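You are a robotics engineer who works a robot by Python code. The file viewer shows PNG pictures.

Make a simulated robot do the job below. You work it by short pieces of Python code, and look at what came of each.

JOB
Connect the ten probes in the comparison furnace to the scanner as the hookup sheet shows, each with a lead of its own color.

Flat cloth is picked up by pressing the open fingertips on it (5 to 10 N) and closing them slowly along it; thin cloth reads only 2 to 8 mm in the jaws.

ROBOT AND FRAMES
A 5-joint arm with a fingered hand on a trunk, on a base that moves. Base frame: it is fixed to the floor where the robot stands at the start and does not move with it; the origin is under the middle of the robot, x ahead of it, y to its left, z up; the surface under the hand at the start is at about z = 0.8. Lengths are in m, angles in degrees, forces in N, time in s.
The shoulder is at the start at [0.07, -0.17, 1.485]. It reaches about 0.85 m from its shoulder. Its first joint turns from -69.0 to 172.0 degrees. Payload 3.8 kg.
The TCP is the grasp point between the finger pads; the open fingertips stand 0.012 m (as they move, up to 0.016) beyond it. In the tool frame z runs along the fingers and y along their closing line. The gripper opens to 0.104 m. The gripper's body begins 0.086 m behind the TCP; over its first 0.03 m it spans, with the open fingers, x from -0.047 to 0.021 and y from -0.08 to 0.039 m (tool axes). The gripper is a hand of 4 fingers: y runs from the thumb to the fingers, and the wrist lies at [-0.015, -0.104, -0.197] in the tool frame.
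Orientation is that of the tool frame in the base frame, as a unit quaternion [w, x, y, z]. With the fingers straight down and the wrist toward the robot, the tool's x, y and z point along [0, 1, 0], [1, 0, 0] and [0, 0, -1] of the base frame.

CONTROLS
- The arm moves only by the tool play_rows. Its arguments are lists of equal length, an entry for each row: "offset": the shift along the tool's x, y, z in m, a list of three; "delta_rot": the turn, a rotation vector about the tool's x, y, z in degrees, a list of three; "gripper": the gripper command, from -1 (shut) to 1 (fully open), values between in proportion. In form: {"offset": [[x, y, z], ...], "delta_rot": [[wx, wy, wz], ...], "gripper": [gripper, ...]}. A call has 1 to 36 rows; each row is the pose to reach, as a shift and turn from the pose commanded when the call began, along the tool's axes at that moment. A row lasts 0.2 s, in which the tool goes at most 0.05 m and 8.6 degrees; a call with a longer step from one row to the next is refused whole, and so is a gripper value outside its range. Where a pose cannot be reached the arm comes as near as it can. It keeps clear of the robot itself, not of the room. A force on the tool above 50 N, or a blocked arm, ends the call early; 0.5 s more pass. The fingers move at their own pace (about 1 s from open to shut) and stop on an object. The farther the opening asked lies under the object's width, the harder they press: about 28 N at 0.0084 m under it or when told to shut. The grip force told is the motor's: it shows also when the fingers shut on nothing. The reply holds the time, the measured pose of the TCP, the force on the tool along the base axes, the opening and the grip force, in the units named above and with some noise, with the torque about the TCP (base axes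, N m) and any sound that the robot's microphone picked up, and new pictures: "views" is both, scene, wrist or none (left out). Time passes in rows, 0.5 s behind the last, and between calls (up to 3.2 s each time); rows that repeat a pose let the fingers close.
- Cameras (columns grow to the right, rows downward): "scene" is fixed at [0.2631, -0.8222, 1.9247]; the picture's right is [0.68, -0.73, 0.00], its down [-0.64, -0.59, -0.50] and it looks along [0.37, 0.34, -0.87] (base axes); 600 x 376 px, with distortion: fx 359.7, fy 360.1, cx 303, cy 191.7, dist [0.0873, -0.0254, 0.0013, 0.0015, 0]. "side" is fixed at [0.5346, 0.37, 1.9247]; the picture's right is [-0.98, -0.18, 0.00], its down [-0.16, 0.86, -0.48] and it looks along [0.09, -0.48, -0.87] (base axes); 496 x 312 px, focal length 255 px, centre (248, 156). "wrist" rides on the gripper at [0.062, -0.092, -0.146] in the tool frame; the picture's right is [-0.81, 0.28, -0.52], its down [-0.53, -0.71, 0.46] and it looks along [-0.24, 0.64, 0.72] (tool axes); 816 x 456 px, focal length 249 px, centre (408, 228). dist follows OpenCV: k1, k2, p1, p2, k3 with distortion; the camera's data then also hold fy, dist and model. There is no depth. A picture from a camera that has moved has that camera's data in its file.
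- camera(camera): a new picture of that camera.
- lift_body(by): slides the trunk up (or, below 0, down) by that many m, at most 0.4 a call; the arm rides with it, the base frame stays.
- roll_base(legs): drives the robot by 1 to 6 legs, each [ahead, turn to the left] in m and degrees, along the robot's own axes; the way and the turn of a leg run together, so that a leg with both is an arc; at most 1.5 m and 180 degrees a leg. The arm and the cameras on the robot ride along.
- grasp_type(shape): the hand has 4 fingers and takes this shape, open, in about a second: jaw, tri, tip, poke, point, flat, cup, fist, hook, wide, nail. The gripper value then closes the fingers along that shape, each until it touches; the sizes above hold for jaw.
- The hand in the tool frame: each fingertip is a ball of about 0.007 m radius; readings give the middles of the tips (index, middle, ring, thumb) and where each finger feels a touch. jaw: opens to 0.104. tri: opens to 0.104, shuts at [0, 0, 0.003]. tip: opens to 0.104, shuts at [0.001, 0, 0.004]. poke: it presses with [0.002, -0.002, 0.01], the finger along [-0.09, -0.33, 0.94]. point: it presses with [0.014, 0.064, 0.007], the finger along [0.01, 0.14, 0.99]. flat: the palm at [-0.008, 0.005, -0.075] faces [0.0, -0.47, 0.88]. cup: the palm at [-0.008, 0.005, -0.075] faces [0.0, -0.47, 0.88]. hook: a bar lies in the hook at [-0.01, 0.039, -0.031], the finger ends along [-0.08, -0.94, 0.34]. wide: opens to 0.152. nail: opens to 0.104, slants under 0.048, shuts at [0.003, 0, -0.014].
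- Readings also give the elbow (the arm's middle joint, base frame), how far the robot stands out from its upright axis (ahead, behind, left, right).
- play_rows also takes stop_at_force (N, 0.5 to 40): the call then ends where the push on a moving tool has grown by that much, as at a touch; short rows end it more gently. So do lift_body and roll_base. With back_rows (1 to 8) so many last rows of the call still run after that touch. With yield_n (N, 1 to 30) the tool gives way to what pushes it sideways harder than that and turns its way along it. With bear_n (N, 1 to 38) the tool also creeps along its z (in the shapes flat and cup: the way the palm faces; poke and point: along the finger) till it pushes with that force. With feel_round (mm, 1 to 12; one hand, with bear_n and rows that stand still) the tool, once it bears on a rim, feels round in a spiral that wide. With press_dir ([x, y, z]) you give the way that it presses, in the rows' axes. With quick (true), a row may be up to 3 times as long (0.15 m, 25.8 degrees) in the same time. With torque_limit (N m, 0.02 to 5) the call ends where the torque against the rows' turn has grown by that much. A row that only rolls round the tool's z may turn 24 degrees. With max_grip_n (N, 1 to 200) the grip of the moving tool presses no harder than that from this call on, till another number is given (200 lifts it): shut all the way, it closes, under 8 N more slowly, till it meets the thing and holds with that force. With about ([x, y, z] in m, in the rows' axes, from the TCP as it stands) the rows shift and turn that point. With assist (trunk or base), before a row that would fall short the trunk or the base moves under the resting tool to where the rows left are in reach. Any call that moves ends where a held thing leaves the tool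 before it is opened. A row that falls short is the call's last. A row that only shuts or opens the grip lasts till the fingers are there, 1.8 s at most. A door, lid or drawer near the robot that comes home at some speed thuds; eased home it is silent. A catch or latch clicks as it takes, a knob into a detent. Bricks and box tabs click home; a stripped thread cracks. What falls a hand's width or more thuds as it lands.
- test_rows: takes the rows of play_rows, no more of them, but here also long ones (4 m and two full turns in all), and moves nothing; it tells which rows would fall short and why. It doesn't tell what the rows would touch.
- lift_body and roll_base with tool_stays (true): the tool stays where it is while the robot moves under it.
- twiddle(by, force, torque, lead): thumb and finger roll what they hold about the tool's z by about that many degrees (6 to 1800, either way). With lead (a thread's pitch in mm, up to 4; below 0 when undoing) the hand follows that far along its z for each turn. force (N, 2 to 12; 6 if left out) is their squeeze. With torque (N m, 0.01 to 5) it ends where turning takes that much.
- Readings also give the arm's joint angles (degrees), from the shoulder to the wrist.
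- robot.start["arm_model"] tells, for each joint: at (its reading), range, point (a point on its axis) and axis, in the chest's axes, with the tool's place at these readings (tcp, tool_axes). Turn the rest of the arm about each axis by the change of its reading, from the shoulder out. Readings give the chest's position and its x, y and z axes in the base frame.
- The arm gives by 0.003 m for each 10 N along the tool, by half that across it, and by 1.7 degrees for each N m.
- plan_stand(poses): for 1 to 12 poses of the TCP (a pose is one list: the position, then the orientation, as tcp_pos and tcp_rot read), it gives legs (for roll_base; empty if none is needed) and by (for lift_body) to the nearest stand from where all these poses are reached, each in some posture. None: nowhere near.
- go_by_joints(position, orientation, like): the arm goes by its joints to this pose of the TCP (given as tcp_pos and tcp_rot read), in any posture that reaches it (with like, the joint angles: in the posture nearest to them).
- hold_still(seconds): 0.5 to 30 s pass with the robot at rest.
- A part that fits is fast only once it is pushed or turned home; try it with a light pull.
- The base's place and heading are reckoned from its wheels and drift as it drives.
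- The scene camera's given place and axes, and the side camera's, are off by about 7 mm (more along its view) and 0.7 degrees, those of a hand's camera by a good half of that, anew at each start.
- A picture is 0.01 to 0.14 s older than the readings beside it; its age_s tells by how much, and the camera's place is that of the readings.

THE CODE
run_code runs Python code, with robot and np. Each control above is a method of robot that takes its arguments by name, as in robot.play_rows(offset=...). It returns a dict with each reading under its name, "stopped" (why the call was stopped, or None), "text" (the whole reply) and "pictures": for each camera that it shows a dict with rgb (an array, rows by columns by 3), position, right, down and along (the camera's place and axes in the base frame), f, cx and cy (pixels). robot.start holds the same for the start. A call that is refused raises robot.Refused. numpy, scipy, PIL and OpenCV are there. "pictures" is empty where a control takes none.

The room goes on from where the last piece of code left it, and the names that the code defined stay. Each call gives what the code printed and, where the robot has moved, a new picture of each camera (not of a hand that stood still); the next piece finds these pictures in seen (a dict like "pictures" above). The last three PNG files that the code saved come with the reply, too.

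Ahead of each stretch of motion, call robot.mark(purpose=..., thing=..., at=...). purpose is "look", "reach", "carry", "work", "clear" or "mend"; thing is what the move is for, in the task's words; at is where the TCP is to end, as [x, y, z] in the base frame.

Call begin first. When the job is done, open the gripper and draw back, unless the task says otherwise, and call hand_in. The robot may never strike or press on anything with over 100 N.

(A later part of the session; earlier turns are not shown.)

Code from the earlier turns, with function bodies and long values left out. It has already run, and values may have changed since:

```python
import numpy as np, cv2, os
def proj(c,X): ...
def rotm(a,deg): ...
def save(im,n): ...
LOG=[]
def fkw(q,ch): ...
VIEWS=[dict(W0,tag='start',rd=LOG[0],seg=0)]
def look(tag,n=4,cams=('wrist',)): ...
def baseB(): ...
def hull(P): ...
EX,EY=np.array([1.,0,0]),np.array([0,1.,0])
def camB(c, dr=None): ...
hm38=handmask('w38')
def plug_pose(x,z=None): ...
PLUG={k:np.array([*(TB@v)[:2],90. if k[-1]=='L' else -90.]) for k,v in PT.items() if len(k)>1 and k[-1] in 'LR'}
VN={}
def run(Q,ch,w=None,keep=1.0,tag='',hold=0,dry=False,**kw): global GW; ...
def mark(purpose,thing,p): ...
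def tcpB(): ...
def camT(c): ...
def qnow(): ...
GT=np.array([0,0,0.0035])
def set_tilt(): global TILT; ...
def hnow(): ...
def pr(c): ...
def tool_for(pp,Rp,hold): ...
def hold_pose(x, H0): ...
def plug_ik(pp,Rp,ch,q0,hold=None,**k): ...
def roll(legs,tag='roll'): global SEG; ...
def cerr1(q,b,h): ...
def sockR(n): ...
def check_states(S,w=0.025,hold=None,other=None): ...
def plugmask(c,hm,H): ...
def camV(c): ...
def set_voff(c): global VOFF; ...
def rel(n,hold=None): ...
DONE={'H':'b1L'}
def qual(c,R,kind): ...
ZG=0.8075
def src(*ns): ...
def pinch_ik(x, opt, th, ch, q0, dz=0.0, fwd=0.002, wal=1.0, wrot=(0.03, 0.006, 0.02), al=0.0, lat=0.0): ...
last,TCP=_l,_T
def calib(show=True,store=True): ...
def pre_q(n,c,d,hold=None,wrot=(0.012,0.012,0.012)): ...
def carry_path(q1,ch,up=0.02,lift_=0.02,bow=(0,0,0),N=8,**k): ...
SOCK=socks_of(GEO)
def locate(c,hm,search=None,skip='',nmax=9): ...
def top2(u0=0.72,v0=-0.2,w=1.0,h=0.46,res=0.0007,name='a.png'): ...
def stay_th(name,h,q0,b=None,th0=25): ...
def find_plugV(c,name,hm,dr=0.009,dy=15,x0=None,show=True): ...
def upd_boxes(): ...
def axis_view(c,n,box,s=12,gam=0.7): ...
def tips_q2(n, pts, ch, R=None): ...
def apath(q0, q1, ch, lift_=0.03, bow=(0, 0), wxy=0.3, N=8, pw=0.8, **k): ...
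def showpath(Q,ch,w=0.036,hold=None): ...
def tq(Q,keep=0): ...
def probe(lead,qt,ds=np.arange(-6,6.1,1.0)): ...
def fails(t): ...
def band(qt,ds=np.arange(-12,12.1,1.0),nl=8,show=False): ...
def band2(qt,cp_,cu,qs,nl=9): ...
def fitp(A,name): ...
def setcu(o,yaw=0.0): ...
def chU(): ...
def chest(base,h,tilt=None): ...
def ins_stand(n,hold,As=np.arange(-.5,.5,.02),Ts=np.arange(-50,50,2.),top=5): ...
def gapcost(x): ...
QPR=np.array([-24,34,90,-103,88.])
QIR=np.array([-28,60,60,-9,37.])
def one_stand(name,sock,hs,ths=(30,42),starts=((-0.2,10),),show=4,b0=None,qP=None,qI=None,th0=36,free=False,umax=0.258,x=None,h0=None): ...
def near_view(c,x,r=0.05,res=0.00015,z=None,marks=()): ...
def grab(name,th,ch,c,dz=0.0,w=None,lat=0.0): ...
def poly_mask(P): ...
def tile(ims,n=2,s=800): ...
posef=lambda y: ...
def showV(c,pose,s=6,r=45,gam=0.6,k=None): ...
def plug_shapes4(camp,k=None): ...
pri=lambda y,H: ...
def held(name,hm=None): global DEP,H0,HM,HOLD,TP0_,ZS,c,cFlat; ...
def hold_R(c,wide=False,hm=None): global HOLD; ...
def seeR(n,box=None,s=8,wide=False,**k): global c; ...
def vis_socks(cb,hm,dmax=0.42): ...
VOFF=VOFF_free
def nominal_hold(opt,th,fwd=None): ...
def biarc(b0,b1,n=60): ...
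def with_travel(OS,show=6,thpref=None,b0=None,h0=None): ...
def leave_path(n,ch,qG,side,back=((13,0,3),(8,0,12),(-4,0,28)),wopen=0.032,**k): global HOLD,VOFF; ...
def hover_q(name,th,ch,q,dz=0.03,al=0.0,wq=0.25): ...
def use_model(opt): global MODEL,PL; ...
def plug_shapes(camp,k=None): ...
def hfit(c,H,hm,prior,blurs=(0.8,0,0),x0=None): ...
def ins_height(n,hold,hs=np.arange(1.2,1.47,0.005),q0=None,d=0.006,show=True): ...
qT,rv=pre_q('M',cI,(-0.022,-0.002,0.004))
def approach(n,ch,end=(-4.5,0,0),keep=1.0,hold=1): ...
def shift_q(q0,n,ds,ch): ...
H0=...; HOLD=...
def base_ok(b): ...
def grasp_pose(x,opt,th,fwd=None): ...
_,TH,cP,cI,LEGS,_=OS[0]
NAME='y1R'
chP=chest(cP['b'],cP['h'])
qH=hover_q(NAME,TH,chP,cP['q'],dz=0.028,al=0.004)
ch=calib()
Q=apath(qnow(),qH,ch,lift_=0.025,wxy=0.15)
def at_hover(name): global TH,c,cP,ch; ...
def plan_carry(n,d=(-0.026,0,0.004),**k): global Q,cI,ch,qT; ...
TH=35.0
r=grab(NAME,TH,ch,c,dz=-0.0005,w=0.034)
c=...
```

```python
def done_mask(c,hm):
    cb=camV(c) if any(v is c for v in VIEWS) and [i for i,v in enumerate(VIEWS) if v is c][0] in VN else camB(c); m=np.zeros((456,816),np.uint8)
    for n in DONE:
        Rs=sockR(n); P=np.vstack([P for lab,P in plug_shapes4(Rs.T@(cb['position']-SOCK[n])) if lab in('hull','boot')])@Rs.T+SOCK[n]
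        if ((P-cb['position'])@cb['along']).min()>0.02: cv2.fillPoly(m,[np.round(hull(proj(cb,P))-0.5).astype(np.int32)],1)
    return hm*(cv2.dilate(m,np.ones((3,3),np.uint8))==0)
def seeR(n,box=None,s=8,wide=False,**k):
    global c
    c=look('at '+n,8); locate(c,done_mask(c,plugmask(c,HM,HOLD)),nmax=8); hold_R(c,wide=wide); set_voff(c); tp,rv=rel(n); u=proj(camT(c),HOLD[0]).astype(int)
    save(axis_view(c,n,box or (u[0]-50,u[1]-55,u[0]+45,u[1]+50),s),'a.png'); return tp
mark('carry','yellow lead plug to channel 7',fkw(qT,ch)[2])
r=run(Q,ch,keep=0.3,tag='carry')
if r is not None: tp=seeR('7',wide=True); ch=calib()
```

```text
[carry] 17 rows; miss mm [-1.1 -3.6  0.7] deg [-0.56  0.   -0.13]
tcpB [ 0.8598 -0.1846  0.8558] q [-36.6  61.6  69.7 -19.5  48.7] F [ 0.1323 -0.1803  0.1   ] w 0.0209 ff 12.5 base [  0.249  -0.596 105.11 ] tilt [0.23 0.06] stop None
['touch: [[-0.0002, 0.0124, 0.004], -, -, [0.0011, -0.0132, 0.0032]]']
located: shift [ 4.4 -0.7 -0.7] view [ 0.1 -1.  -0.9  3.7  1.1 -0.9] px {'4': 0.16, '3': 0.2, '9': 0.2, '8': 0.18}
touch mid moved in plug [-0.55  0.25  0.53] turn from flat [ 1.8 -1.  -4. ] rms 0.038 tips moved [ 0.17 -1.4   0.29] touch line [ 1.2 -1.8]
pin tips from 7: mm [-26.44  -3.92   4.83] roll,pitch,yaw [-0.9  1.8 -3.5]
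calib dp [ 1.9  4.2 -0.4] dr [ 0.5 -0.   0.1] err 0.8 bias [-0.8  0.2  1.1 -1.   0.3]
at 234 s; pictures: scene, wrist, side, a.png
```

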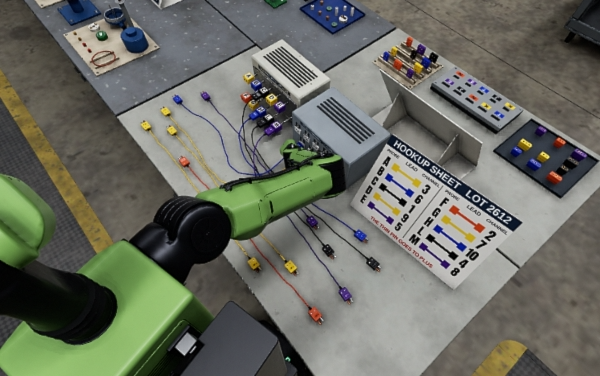

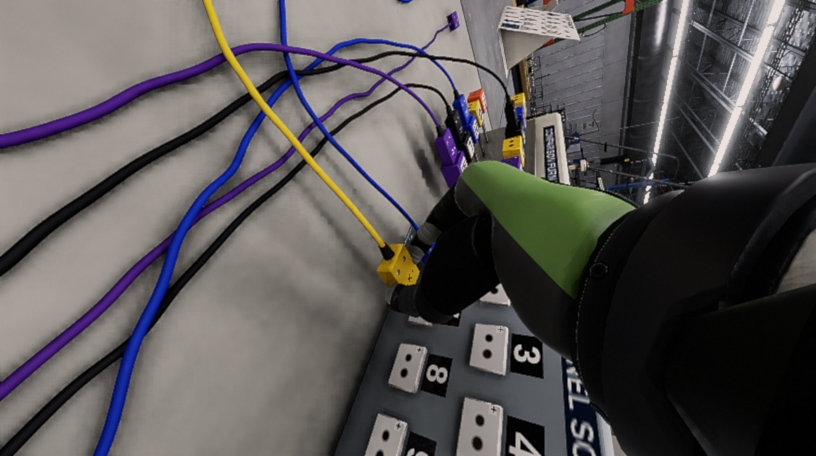

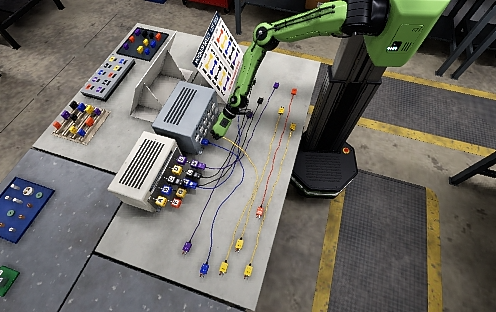

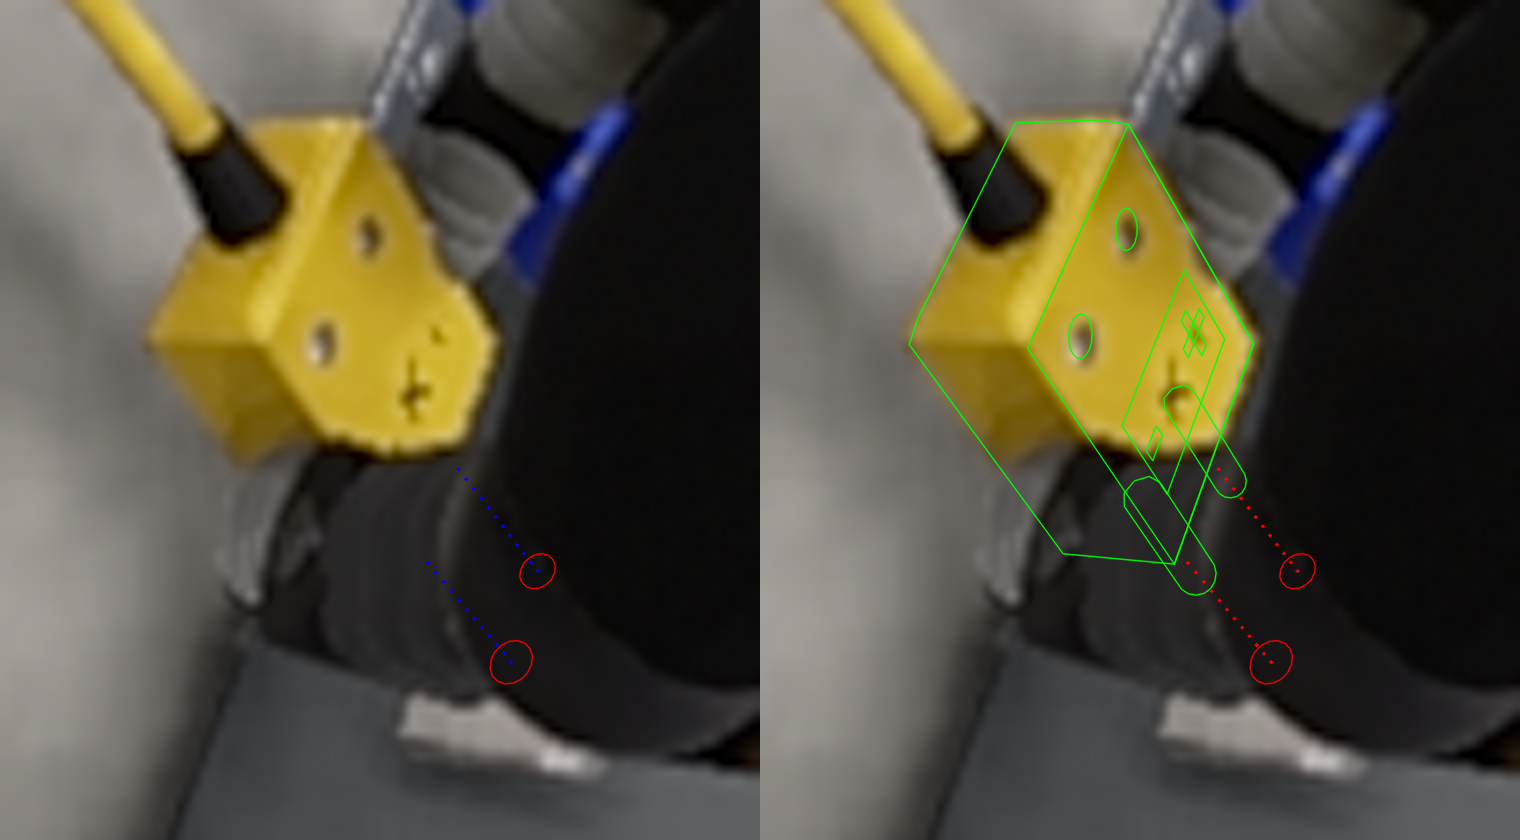

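```python
mark('carry','yellow lead plug to channel 7',tool_for(SOCK['7']-[0.019,0,0],sockR('7'),HOLD)[0])
r=approach('7',ch,end=(-4.5,0,0))
if r is not None: tp=seeR('7'); ch=calib()
```

```text
pin tips from 7: mm [-26.44  -3.92   4.83] roll,pitch,yaw [-0.9  1.8 -3.5]
end turn [-0.7  0.1 -0. ]
[line up 7] 7 rows; miss mm [0.3 0.5 1.8] deg [0.25 0.41 0.19]
tcpB [ 0.8838 -0.182   0.8519] q [-32.9  59.7  61.9 -11.7  42.1] F [-0.2336 -0.4421 -0.6   ] w 0.0196 ff 12.4 base [  0.246  -0.589 104.411] tilt [0.23 0.05] stop None
['touch: [[0.0012, 0.0126, 0.004], -, -, [0.0003, -0.0132, 0.0029]]']
located: shift [-0.3 -0.6 -0. ] view [-0.8 -0.7 -1.8  2.   1.9 -0.7] px {'4': 0.05, '3': 0.17, '8': 0.26, 'D': 0.04}
touch mid moved in plug [-0.96  0.31  0.43] turn from flat [-0.5 -1.1 -2.4] rms 0.036 tips moved [0.08 0.68 0.09] touch line [-1.  -2.8]
pin tips from 7: mm [-5.45  0.76  0.61] roll,pitch,yaw [-2.7  0.4  1.7]
calib dp [ 1.3  3.1 -2. ] dr [ 0.3 -0.4 -0.1] err 1.5 bias [-1.2  0.6  1.  -0.2  1. ]
at 236 s; pictures: scene, wrist, side, a.png
```

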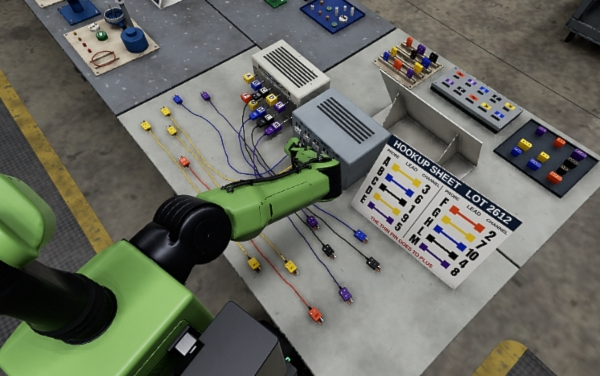

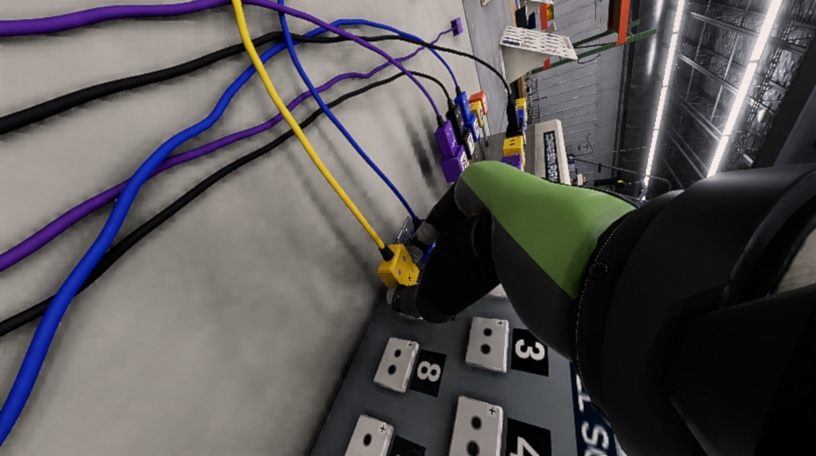

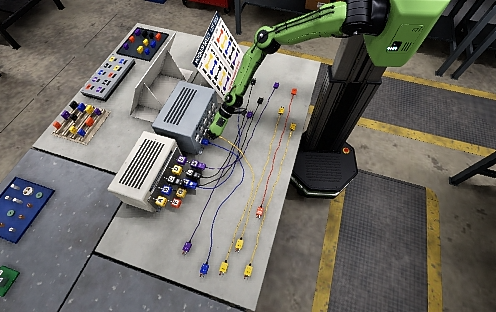

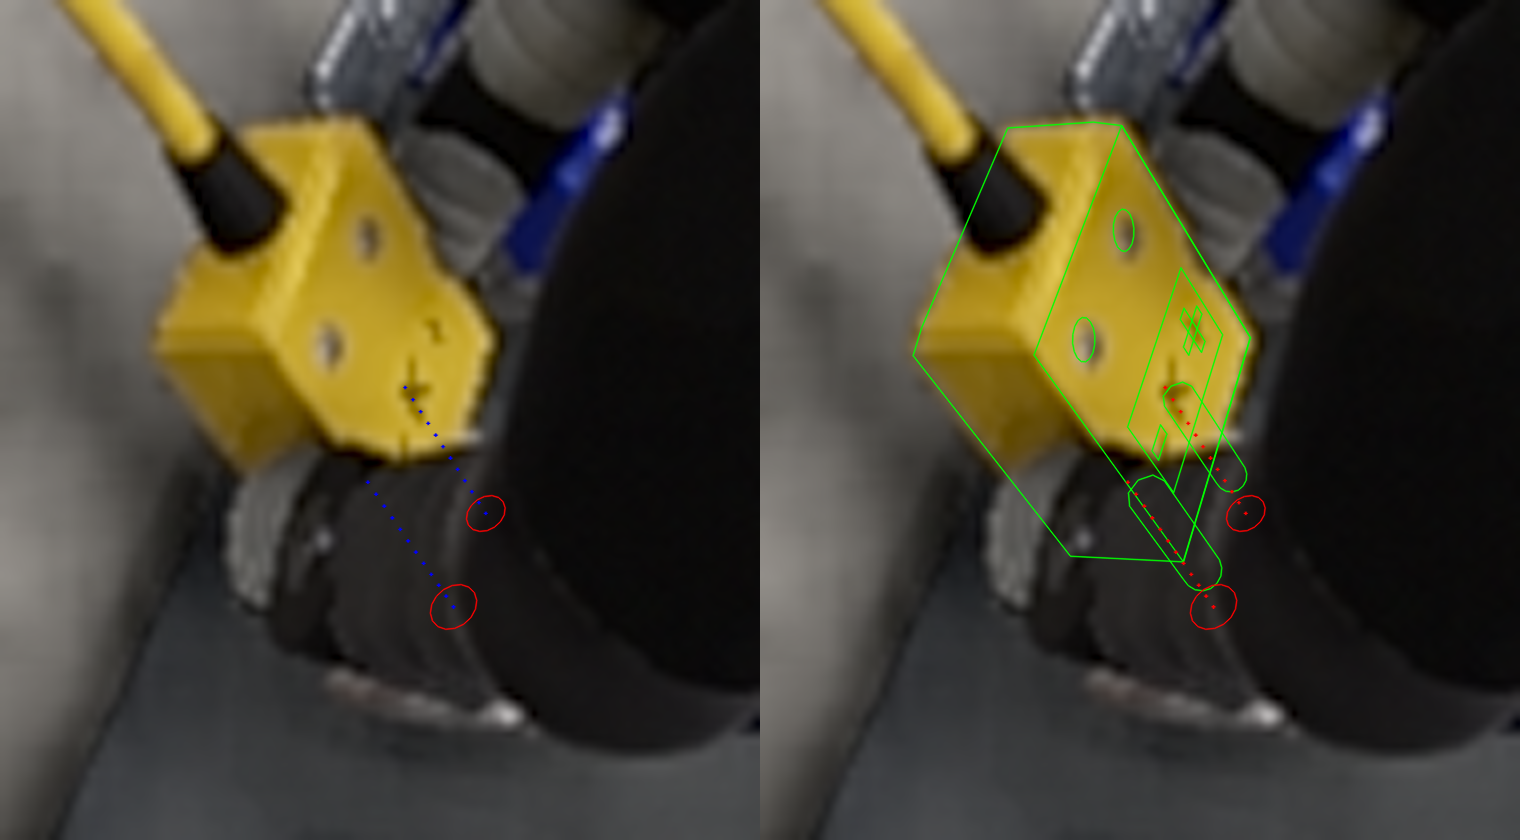

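```python
import time
HOLD_free=HOLD; VOFF_free=VOFF.copy()
mark('work','yellow lead plug into scanner channel 7',SOCK['7'])
Q=tips_q2('7',[(-4,0,0),(-2.5,0,0),(-0.5,0,0),(1.5,0,0),(3,0,0)],ch); r=run(Q,ch,tag='feed 7')
seeR('7')
```

```text
[feed 7] 5 rows; miss mm [-1.7 -0.3 -2.5] deg [ 0.01 -0.1  -0.09]
tcpB [ 0.8901 -0.1836  0.8487] q [-31.6  59.1  59.   -9.5  40.9] F [ 0.0161 -2.0223  1.6   ] w 0.02 ff 26.4 base [  0.246  -0.589 104.388] tilt [0.22 0.06] stop None
['touch: [[0.0031, 0.0119, 0.004], -, -, [0.0021, -0.0131, 0.0036]]']
located: shift [ 0.5 -0.2 -0. ] view [ 0.9 -0.4  0.   3.1  0.3 -0.4] px {'4': 0.19, '3': 0.21, '9': 0.2, '8': 0.22}
touch mid moved in plug [-1.64  0.14 -0.83] turn from flat [ 1.4 -2.2 -3.8] rms 0.039 tips moved [-0.66 -0.78  0.45] touch line [-3.4 -3.5]
pin tips from 7: mm [ 2.96 -0.49  0.18] roll,pitch,yaw [-0.2 -0.8  0.3]
at 238 s; pictures: scene, wrist, side, a.png
```

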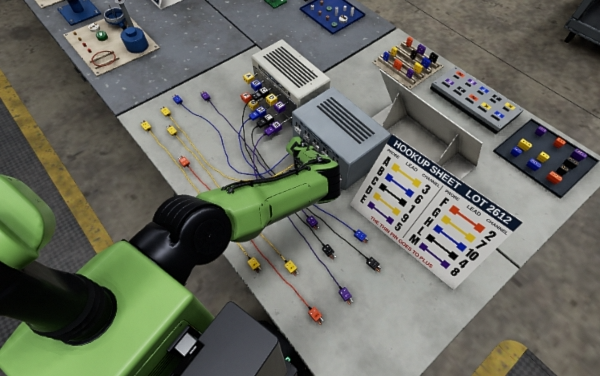

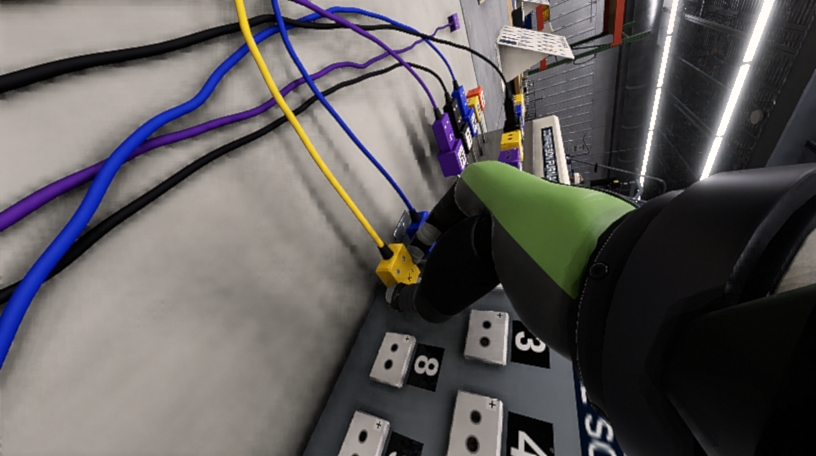

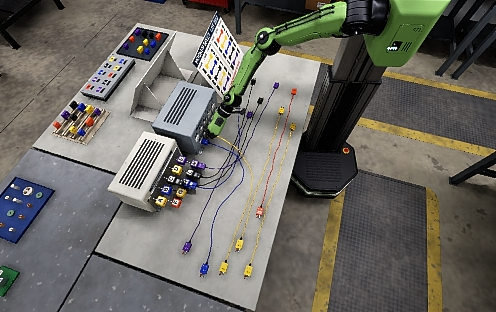

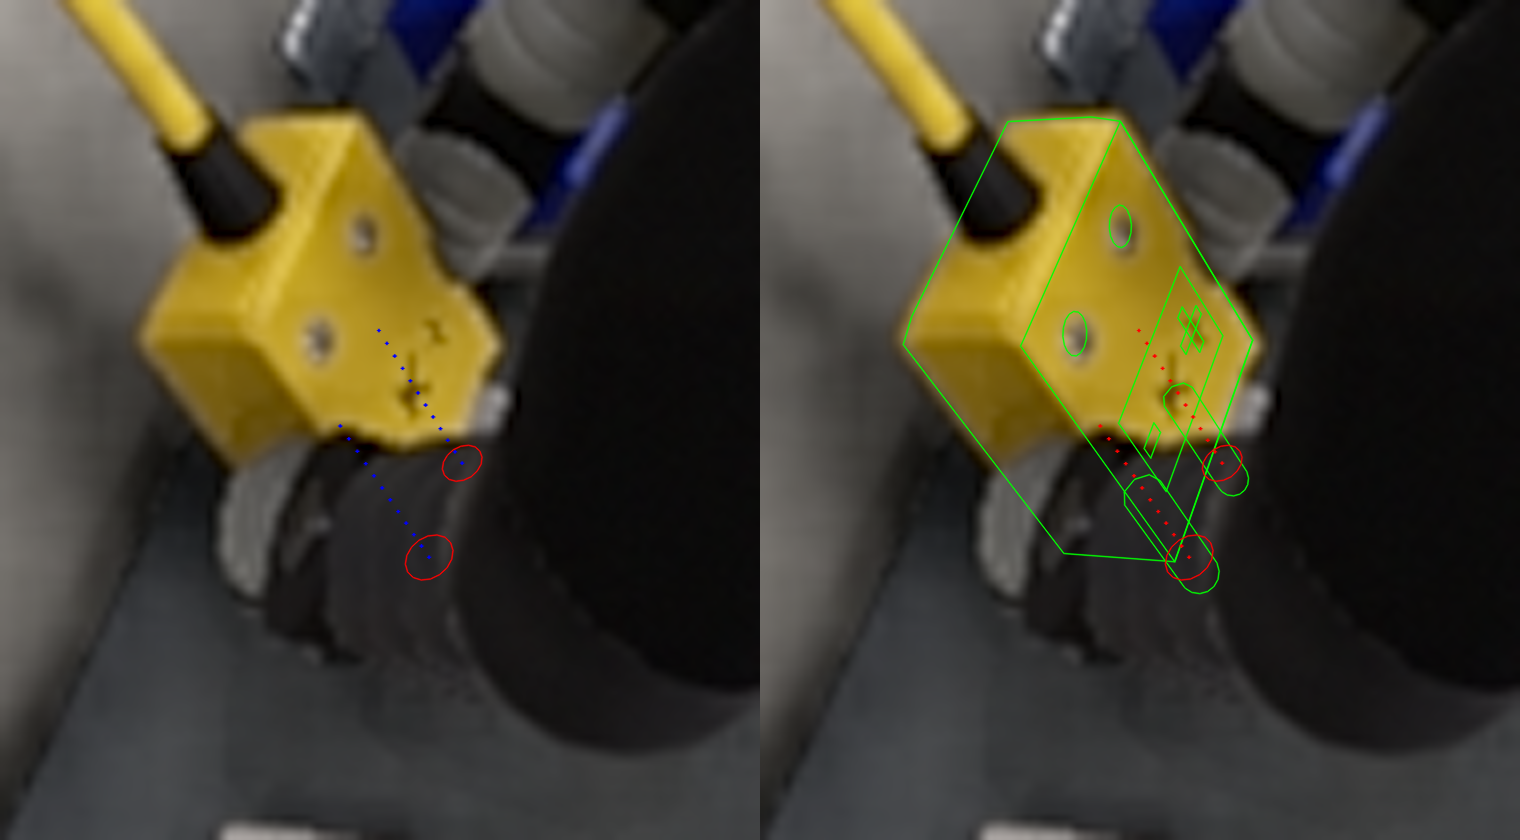

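```python
Q=tips_q2('7',[(4,-0.5,0.3),(6,-0.6,0.3),(8.5,-0.7,0.3),(10.5,-0.8,0.3),(12.5,-1.1,0.3),(15.5,-1.5,0.3),(18.5,-1.9,0.2),(21.5,-2.3,0.2),(23.5,-2.5,0.2),(25,-2.7,0.2)],ch,R=sockR('7')); r=run(Q,ch,tag='home 7')
seeR('7')
```

```text
[home 7] 10 rows; miss mm [-8.1  2.3  0.5] deg [0.16 0.4  0.11]
tcpB [ 0.9046 -0.1837  0.8496] q [-28.8  58.1  52.7  -3.1  40.3] F [-12.4095   0.3665   3.6   ] w 0.0196 ff 27.9 base [  0.246  -0.589 104.385] tilt [0.06 0.01] stop None
['touch: [[0.0008, 0.0134, 0.0039], -, -, [0.0031, -0.0128, 0.0025]]', 'heard: snap']
located: shift [ 0.1 -0.1 -0. ] view [ 0.  -0.2 -0.4  3.3  0.9 -0.2] px {'4': 0.12, '3': 0.1, '9': 0.18, '8': 0.24}
touch mid moved in plug [0.23 0.1  0.57] turn from flat [ 0.8 -3.1 -4.9] rms 0.048 tips moved [-1.64  0.41 -0.1 ] touch line [ 2.8 -0.8]
pin tips from 7: mm [14.19  0.15 -0.01] roll,pitch,yaw [ 1.3 -0.9 -1. ]
at 240 s; pictures: scene, wrist, side, a.png
```

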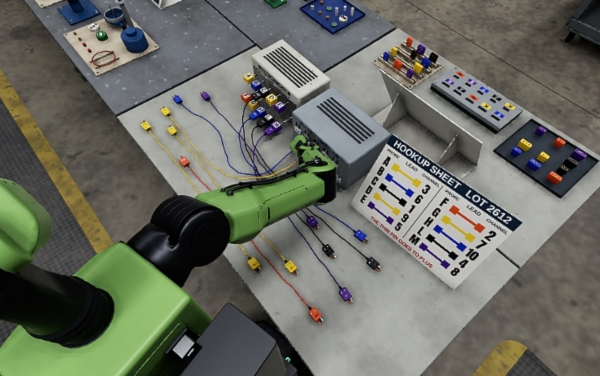

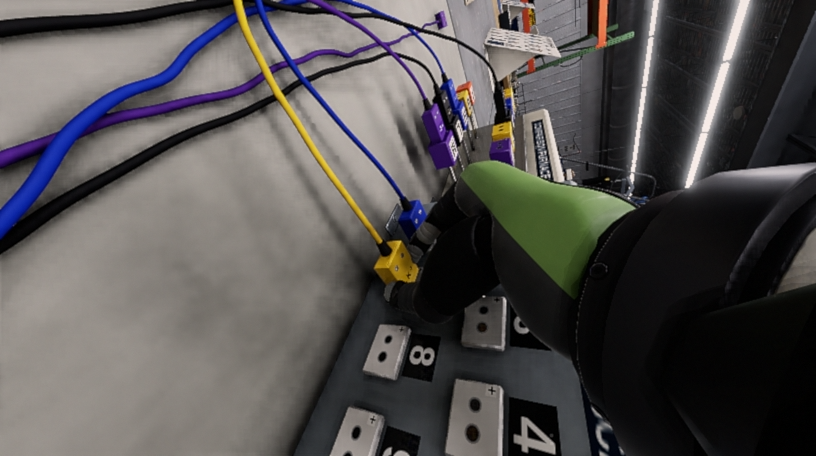

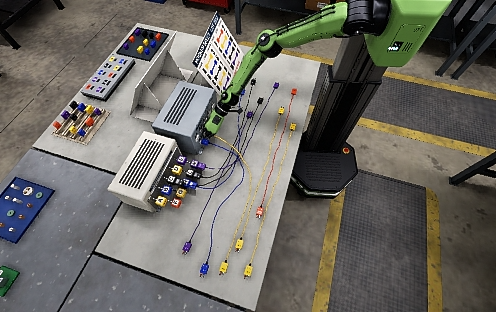

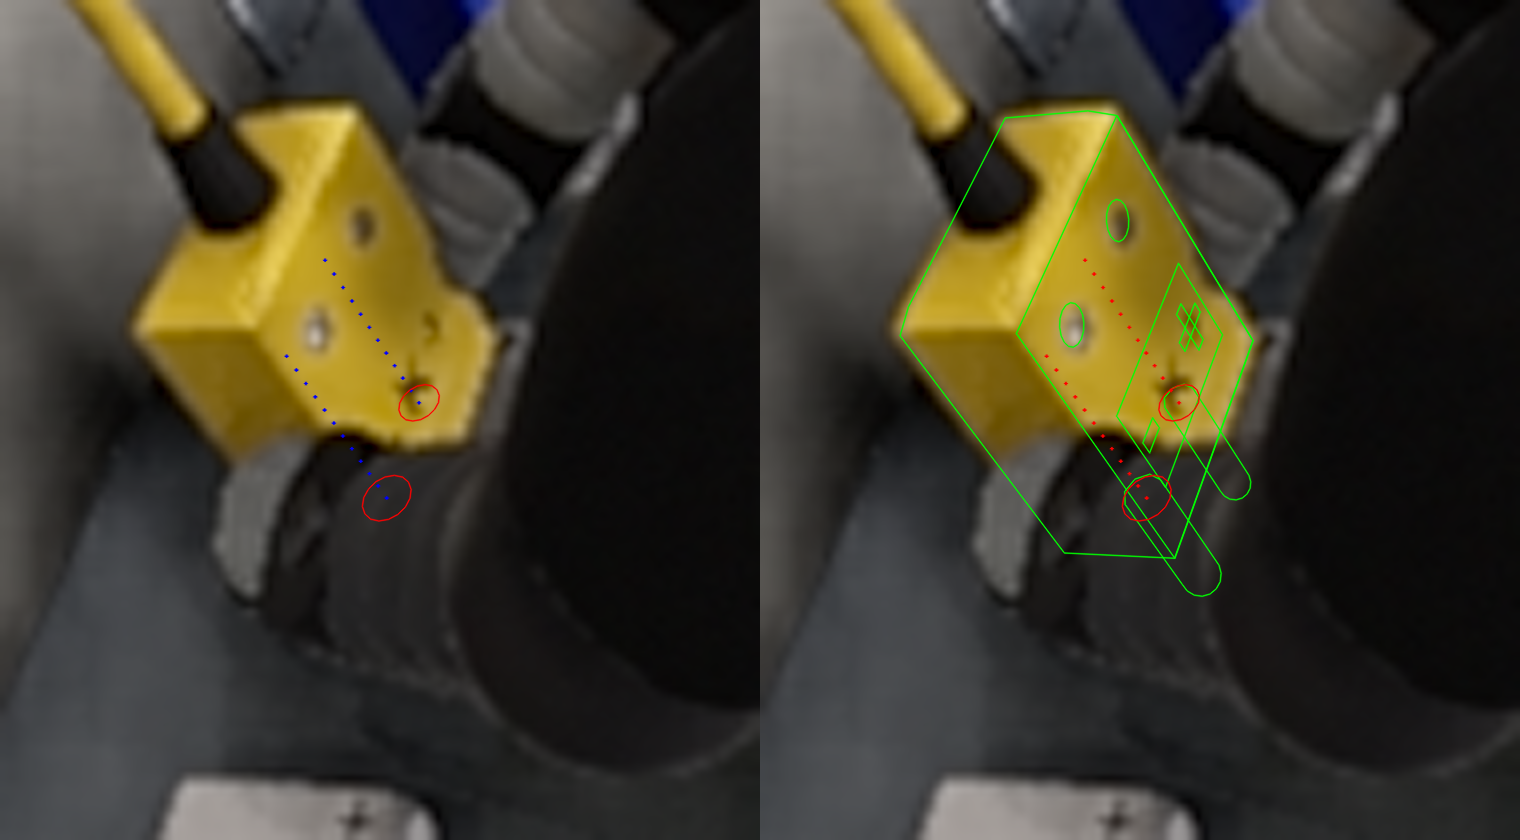

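```python
DONE['7']='y1R'; upd_boxes()
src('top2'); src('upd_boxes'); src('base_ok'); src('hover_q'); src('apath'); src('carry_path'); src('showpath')
print({k:np.round(v,3).tolist() for k,v in PLUG.items()})
top2(v0=-0.3,w=1.0,res=0.0006)
```

```text
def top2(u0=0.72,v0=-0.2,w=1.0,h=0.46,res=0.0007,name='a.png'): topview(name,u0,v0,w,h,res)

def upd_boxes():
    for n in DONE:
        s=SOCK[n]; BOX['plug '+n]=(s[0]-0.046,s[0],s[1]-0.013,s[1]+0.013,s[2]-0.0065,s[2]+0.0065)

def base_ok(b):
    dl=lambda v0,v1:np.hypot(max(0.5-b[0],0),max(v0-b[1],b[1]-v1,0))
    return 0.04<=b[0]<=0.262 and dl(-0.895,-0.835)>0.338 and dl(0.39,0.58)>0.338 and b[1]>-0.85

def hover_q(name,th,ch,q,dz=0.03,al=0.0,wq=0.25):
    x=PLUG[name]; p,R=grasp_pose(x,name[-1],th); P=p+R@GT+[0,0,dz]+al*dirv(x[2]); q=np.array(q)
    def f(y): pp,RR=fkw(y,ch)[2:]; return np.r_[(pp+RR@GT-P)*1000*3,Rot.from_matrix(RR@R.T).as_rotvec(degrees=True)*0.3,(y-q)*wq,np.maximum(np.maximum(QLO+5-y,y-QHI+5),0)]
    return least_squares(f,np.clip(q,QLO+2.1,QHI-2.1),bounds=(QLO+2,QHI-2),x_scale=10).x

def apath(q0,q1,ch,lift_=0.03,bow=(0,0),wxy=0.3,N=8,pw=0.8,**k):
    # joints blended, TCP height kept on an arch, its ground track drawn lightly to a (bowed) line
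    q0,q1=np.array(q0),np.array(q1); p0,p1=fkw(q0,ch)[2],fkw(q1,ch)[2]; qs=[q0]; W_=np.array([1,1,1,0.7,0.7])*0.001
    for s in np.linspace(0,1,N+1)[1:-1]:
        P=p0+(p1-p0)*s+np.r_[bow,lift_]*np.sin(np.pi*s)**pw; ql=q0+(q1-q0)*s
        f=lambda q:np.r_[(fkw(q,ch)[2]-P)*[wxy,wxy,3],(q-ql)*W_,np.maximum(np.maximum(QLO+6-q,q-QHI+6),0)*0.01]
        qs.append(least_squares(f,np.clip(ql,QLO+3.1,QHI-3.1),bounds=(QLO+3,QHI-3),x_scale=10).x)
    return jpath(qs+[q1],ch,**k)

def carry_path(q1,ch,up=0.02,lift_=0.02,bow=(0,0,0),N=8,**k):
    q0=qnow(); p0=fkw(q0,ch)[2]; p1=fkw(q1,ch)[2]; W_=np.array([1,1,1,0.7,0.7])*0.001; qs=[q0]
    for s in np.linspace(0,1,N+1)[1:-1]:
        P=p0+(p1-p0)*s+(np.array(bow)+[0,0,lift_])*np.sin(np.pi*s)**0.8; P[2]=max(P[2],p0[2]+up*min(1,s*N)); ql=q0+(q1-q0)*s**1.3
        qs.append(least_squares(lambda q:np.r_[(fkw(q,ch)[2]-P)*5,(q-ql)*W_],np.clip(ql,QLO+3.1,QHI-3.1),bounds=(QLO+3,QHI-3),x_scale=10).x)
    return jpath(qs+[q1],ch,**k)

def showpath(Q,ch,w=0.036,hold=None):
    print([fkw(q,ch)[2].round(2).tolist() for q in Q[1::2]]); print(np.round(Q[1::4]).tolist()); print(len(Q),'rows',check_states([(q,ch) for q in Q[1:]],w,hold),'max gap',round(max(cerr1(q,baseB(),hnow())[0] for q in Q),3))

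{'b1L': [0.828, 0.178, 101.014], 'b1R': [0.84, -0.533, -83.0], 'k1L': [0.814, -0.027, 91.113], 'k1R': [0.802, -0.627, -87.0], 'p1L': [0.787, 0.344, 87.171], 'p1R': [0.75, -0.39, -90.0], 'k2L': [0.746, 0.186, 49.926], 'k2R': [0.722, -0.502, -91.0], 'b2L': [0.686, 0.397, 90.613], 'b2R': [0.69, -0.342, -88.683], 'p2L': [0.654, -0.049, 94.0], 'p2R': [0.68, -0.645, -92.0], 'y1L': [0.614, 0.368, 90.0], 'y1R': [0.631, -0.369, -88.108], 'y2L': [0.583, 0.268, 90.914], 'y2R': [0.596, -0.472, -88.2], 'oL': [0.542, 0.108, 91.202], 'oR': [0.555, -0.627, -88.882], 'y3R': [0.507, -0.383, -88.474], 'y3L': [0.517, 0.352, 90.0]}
at 240 s; pictures: a.png
```

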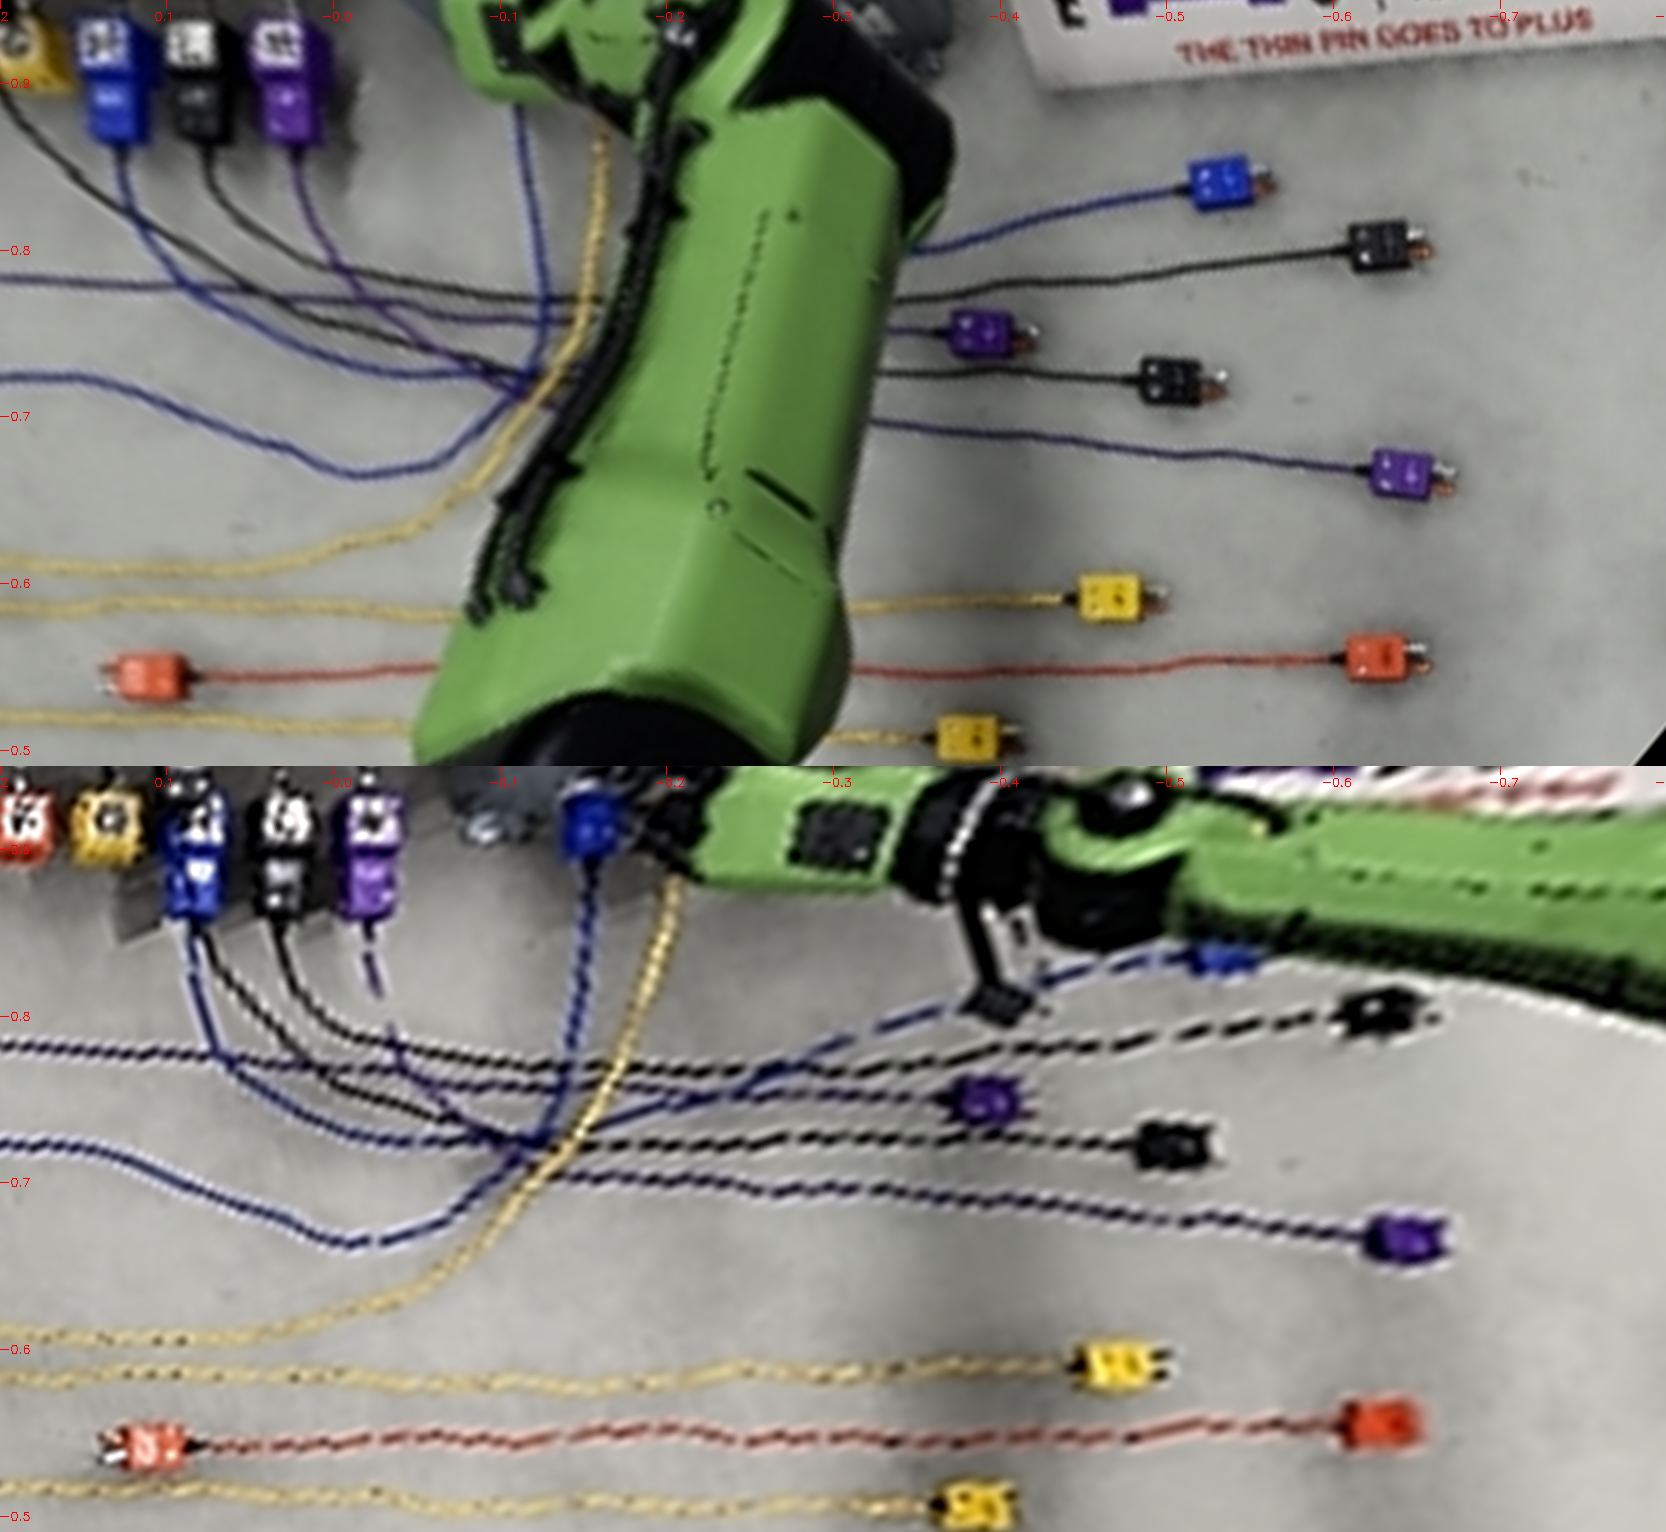

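```python
PLUG['p2R']=np.array([0.665,-0.641,-95.0]); PLUG['p1R']=np.array([0.750,-0.389,-91.0]); PLUG['k2R']=np.array([0.722,-0.502,-92.0])
TILT=rotm(EX,0.3)
OS=one_stand('p2R','8',(1.39,1.41),starts=((-0.04,-4),))
OS2=one_stand('p2R','8',(1.39,1.41),free=True,starts=((-0.62,100),))
```

```text
one stand: total 1.8 tilt 36.0 res 0.0 legs [[-0.018, -7.37]]
a 0.000 t 0.0 h 1.390 b [ 0.25  -0.607 97.008] q [-55.  30. 103. -92. 108.] k [0.9 0.2 0.7] ax [-0.   0.8 -0.6] s 0.18 gap 3 qc 0.4 tot 0.4
a 0.000 t 0.0 h 1.390 b [ 0.25  -0.607 97.008] q [-26.  56.  64. -11.  32.] k [ 0.6  1.  -0.3] ax [-0.8  0.6  0. ] s 0.12 gap 5 qc 1.1 tot 1.1
one stand: total 7.6 tilt 36.0 res 0.0 legs [[-0.039, -4.405]]
a 0.000 t 0.0 h 1.410 b [ 0.254 -0.627 99.973] q [-51.  28.  98. -91. 108.] k [0.9 0.2 0.6] ax [-0.1  0.8 -0.6] s 0.17 gap 3 qc 0.3 tot 0.3
a 0.000 t 0.0 h 1.410 b [ 0.254 -0.627 99.973] q [-22.  53.  57.  -9.  29.] k [ 0.7  0.9 -0.2] ax [-0.8  0.7  0.1] s 0.11 gap 5 qc 1.1 tot 1.1
one stand: total 6.8 tilt 38.5 res 0.0 legs [[-0.053, 0.0], [0.007, -7.202]]
a 0.000 t 0.0 h 1.390 b [ 0.258 -0.634 97.176] q [-49.  29. 103. -98. 104.] k [-0.9 -0.1 -0.7] ax [-0.  -0.8  0.6] s 0.18 gap 2 qc 0.4 tot 0.4
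a 0.000 t 0.0 h 1.390 b [ 0.258 -0.634 97.176] q [-21.  53.  64. -15.  26.] k [ 0.6  0.8 -0.1] ax [-0.7  0.7  0.1] s 0.11 gap 4 qc 0.9 tot 0.9
one stand: total 7.5 tilt 36.0 res 0.0 legs [[-0.044, -4.087]]
a 0.000 t 0.0 h 1.410 b [  0.257  -0.632 100.29 ] q [-51.  28.  99. -92. 108.] k [0.9 0.2 0.6] ax [-0.1  0.8 -0.6] s 0.17 gap 3 qc 0.3 tot 0.3
a 0.000 t 0.0 h 1.410 b [  0.257  -0.632 100.29 ] q [-22.  53.  57.  -9.  29.] k [ 0.7  0.9 -0.2] ax [-0.8  0.7  0.1] s 0.11 gap 5 qc 1.1 tot 1.1
at 240 s; pictures: none, as the robot has not moved
```

```python
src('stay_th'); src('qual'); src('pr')
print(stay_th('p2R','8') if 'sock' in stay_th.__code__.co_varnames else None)
```

```text
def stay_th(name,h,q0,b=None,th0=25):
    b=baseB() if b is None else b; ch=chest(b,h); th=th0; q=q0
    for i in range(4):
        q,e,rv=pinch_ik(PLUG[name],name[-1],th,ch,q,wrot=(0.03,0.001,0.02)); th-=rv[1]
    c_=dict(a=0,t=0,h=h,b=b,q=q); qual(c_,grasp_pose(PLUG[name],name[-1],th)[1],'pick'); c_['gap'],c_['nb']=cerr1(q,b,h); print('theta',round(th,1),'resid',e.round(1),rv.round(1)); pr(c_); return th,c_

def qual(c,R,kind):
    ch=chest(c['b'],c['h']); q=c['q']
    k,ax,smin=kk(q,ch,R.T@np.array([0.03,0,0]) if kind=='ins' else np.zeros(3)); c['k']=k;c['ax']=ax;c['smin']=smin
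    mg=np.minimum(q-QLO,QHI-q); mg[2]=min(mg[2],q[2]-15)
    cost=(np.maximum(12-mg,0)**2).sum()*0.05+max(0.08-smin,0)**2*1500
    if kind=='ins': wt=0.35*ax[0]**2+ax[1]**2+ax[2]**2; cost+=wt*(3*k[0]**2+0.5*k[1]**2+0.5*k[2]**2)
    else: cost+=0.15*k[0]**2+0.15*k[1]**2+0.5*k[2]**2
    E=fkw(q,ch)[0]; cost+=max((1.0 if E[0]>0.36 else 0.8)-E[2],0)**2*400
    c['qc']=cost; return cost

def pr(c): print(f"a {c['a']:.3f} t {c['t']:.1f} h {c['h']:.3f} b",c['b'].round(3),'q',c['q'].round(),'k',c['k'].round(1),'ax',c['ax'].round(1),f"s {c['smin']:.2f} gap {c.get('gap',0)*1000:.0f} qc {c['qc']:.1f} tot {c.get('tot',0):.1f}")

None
at 240 s; pictures: none, as the robot has not moved
```

```python
def stay_try(name,sock,h=None,b=None,qP=None,qI=None):
    h=hnow() if h is None else h; b=baseB() if b is None else b
    th,c_=stay_th(name,h,QPR if qP is None else qP,b,th0=36); ch_=chest(b,h); Hn=nominal_hold(name[-1],th)
    q,e,rv=plug_ik(SOCK[sock]-[0.006,0,0],sockR(sock),ch_,QIR if qI is None else qI,Hn,wrot=(0.012,0.025,0.025))
    d=dict(a=0,t=0,h=h,b=b,q=q); qual(d,tool_for(SOCK[sock],sockR(sock),Hn)[1],'ins'); d['gap']=cerr1(q,b,h)[0]; print('insert resid',e.round(1),rv.round(1)); pr(d); return th,c_,d
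stay_try('p2R','8');
```

```text
theta 74.3 resid [ 0. -0. -0.] [ 0. -0.  0.]
a 0.000 t 0.0 h 1.390 b [  0.246  -0.589 104.378] q [ -36.   23.   72. -110.   81.] k [-0.6  0.  -0.8] ax [-0.4 -0.4  0.8] s 0.14 gap 0 qc 2.7 tot 0.0
insert resid [0. 0. 0.] [-33.7  11.9  -0.3]
a 0.000 t 0.0 h 1.390 b [  0.246  -0.589 104.378] q [-29.  55.  69. -40.   2.] k [0.3 0.3 0.6] ax [-0.6  0.8 -0.2] s 0.09 gap 1 qc 0.4 tot 0.0
at 240 s; pictures: none, as the robot has not moved
```

```python
NAME='p2R'; _,TH,cP,cI,LEGS,_=OS[0]; chP=chest(cP['b'],cP['h']); qH=hover_q(NAME,TH,chP,cP['q'],dz=0.028,al=0.004); print(qH.round(),TH,LEGS)
Q,W=leave_path('7',ch,qH,-1,lift_=0.02,wxy=0.3,wopen=0.034)
showpath(Q,ch,0.034); run(Q,ch,w=W,keep=0.3,dry=True)
```

```text
[-58.  32. 109. -97. 109.] 36.0 [(np.float64(-0.018208082617941698), np.float64(-7.370011391448091))]
[[0.91, -0.18, 0.85], [0.9, -0.18, 0.85], [0.89, -0.18, 0.88], [0.88, -0.21, 0.88], [0.86, -0.25, 0.88], [0.83, -0.31, 0.88], [0.79, -0.38, 0.88], [0.75, -0.45, 0.87], [0.71, -0.51, 0.86], [0.67, -0.55, 0.84], [0.66, -0.57, 0.84]]
[[-29.0, 58.0, 55.0, -7.0, 41.0], [-39.0, 66.0, 67.0, -15.0, 51.0], [-48.0, 66.0, 86.0, -50.0, 63.0], [-53.0, 57.0, 102.0, -81.0, 79.0], [-57.0, 41.0, 109.0, -94.0, 98.0], [-58.0, 32.0, 109.0, -97.0, 109.0]]
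22 rows gear -0.009 scanner bench 0.029 arm 0.14 max gap 0.006
dry ok 22 (np.float64(0.04015227652267751), np.float64(6.948809636910982))
at 240 s; pictures: scene, wrist, side
```

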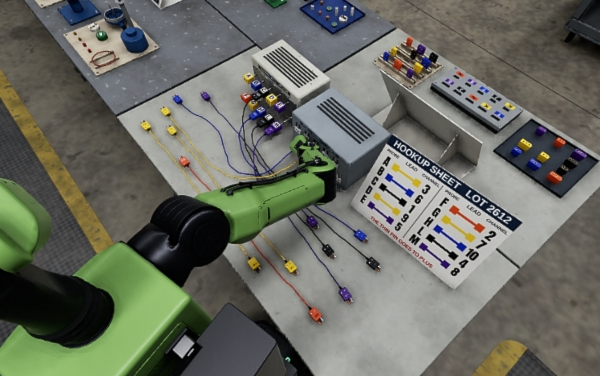

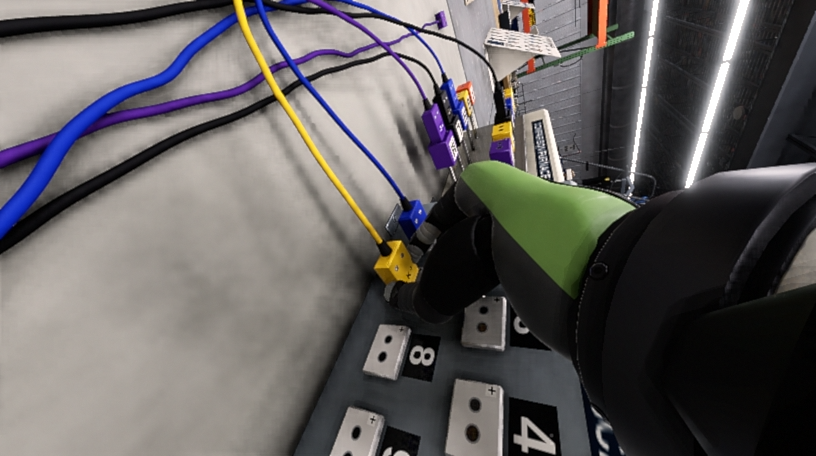

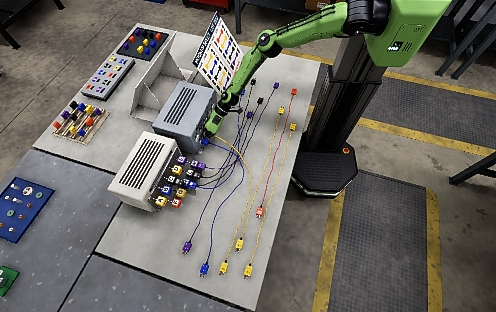

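```python
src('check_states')
for i,q in enumerate(Q[:10]): print(i,fkw(q,ch)[2].round(3),check_states([(q,ch)],0.034,None))
print('now',check_states([(qnow(),ch)],0.02,None))
```

```text
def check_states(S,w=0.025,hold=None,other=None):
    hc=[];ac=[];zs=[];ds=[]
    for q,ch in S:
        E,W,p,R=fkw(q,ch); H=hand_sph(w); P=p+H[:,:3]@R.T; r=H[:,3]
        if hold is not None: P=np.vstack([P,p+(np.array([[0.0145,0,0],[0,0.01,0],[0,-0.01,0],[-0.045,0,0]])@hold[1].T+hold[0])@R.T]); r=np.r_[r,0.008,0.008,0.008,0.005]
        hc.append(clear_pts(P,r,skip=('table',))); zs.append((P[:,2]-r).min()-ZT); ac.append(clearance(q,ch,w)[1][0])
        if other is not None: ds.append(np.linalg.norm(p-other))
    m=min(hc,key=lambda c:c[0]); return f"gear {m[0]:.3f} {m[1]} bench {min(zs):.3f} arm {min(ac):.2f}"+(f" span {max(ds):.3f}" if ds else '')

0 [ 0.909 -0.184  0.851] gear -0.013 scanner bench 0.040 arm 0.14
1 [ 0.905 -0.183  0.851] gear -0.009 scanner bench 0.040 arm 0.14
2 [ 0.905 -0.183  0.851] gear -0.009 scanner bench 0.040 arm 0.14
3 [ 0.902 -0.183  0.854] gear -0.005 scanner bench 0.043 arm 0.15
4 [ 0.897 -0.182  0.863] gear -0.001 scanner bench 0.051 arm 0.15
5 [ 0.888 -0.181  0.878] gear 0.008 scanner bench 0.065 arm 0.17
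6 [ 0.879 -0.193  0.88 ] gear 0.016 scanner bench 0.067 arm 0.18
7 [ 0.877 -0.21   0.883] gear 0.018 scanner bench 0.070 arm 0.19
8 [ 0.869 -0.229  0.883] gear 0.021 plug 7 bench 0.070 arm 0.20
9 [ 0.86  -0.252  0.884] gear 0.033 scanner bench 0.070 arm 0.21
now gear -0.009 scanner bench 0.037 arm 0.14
at 240 s; pictures: none, as the robot has not moved
```

```python
mark('clear','yellow lead plug in channel 7',fkw(qH,ch)[2])
r=run(Q,ch,w=W,keep=0.3,tag='leave 7')
if r is not None and not r['stopped']:
    mark('reach','purple lead plug for channel 8',fkw(qH,chP)[2])
    roll(LEGS); at_hover(NAME)
```

```text
[leave 7] 22 rows; miss mm [-1.9 -2.7  0.1] deg [ 0.31  0.27 -0.12]
tcpB [ 0.6577 -0.5745  0.839 ] q [-58.6  32.  109.9 -96.8 109. ] F [-0.8214  0.0727  0.    ] w 0.0336 ff 0.0 base [  0.246  -0.589 104.378] tilt [0.22 0.05] stop None
tcpB [ 0.6577 -0.6437  0.8384] q [-58.2  31.9 109.1 -96.5 108.5] F [-0.7538  0.2859 -0.1   ] w 0.0336 ff 0.0 base [ 0.25  -0.603 97.178] tilt [-0.    0.03] stop None
too few sockets []
p2R [  0.6689  -0.6416 -95.9347] sd [0.05 0.07 0.15] rms 0.035 seen 0.95 moved [ 3.9 -0.6 -0.9]
calib dp [ 3.   1.  -0.3] dr [-0. -0. -0.] err 2.4 bias [-0.   0.1  0.2  0.  -0.1]
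GT from plug [-11.2  -4.2  28.1]
theta 33.0 [-57.  31. 103. -88. 111.] [0.2 0.1 1.2]
theta 36.0 [-55.  31. 102. -90. 108.] [0.3 0.1 1.8]
theta 39.0 [-53.  30. 101. -93. 105.] [0.4 0.1 2.1]
at 247 s; pictures: scene, wrist, side, a.png
```

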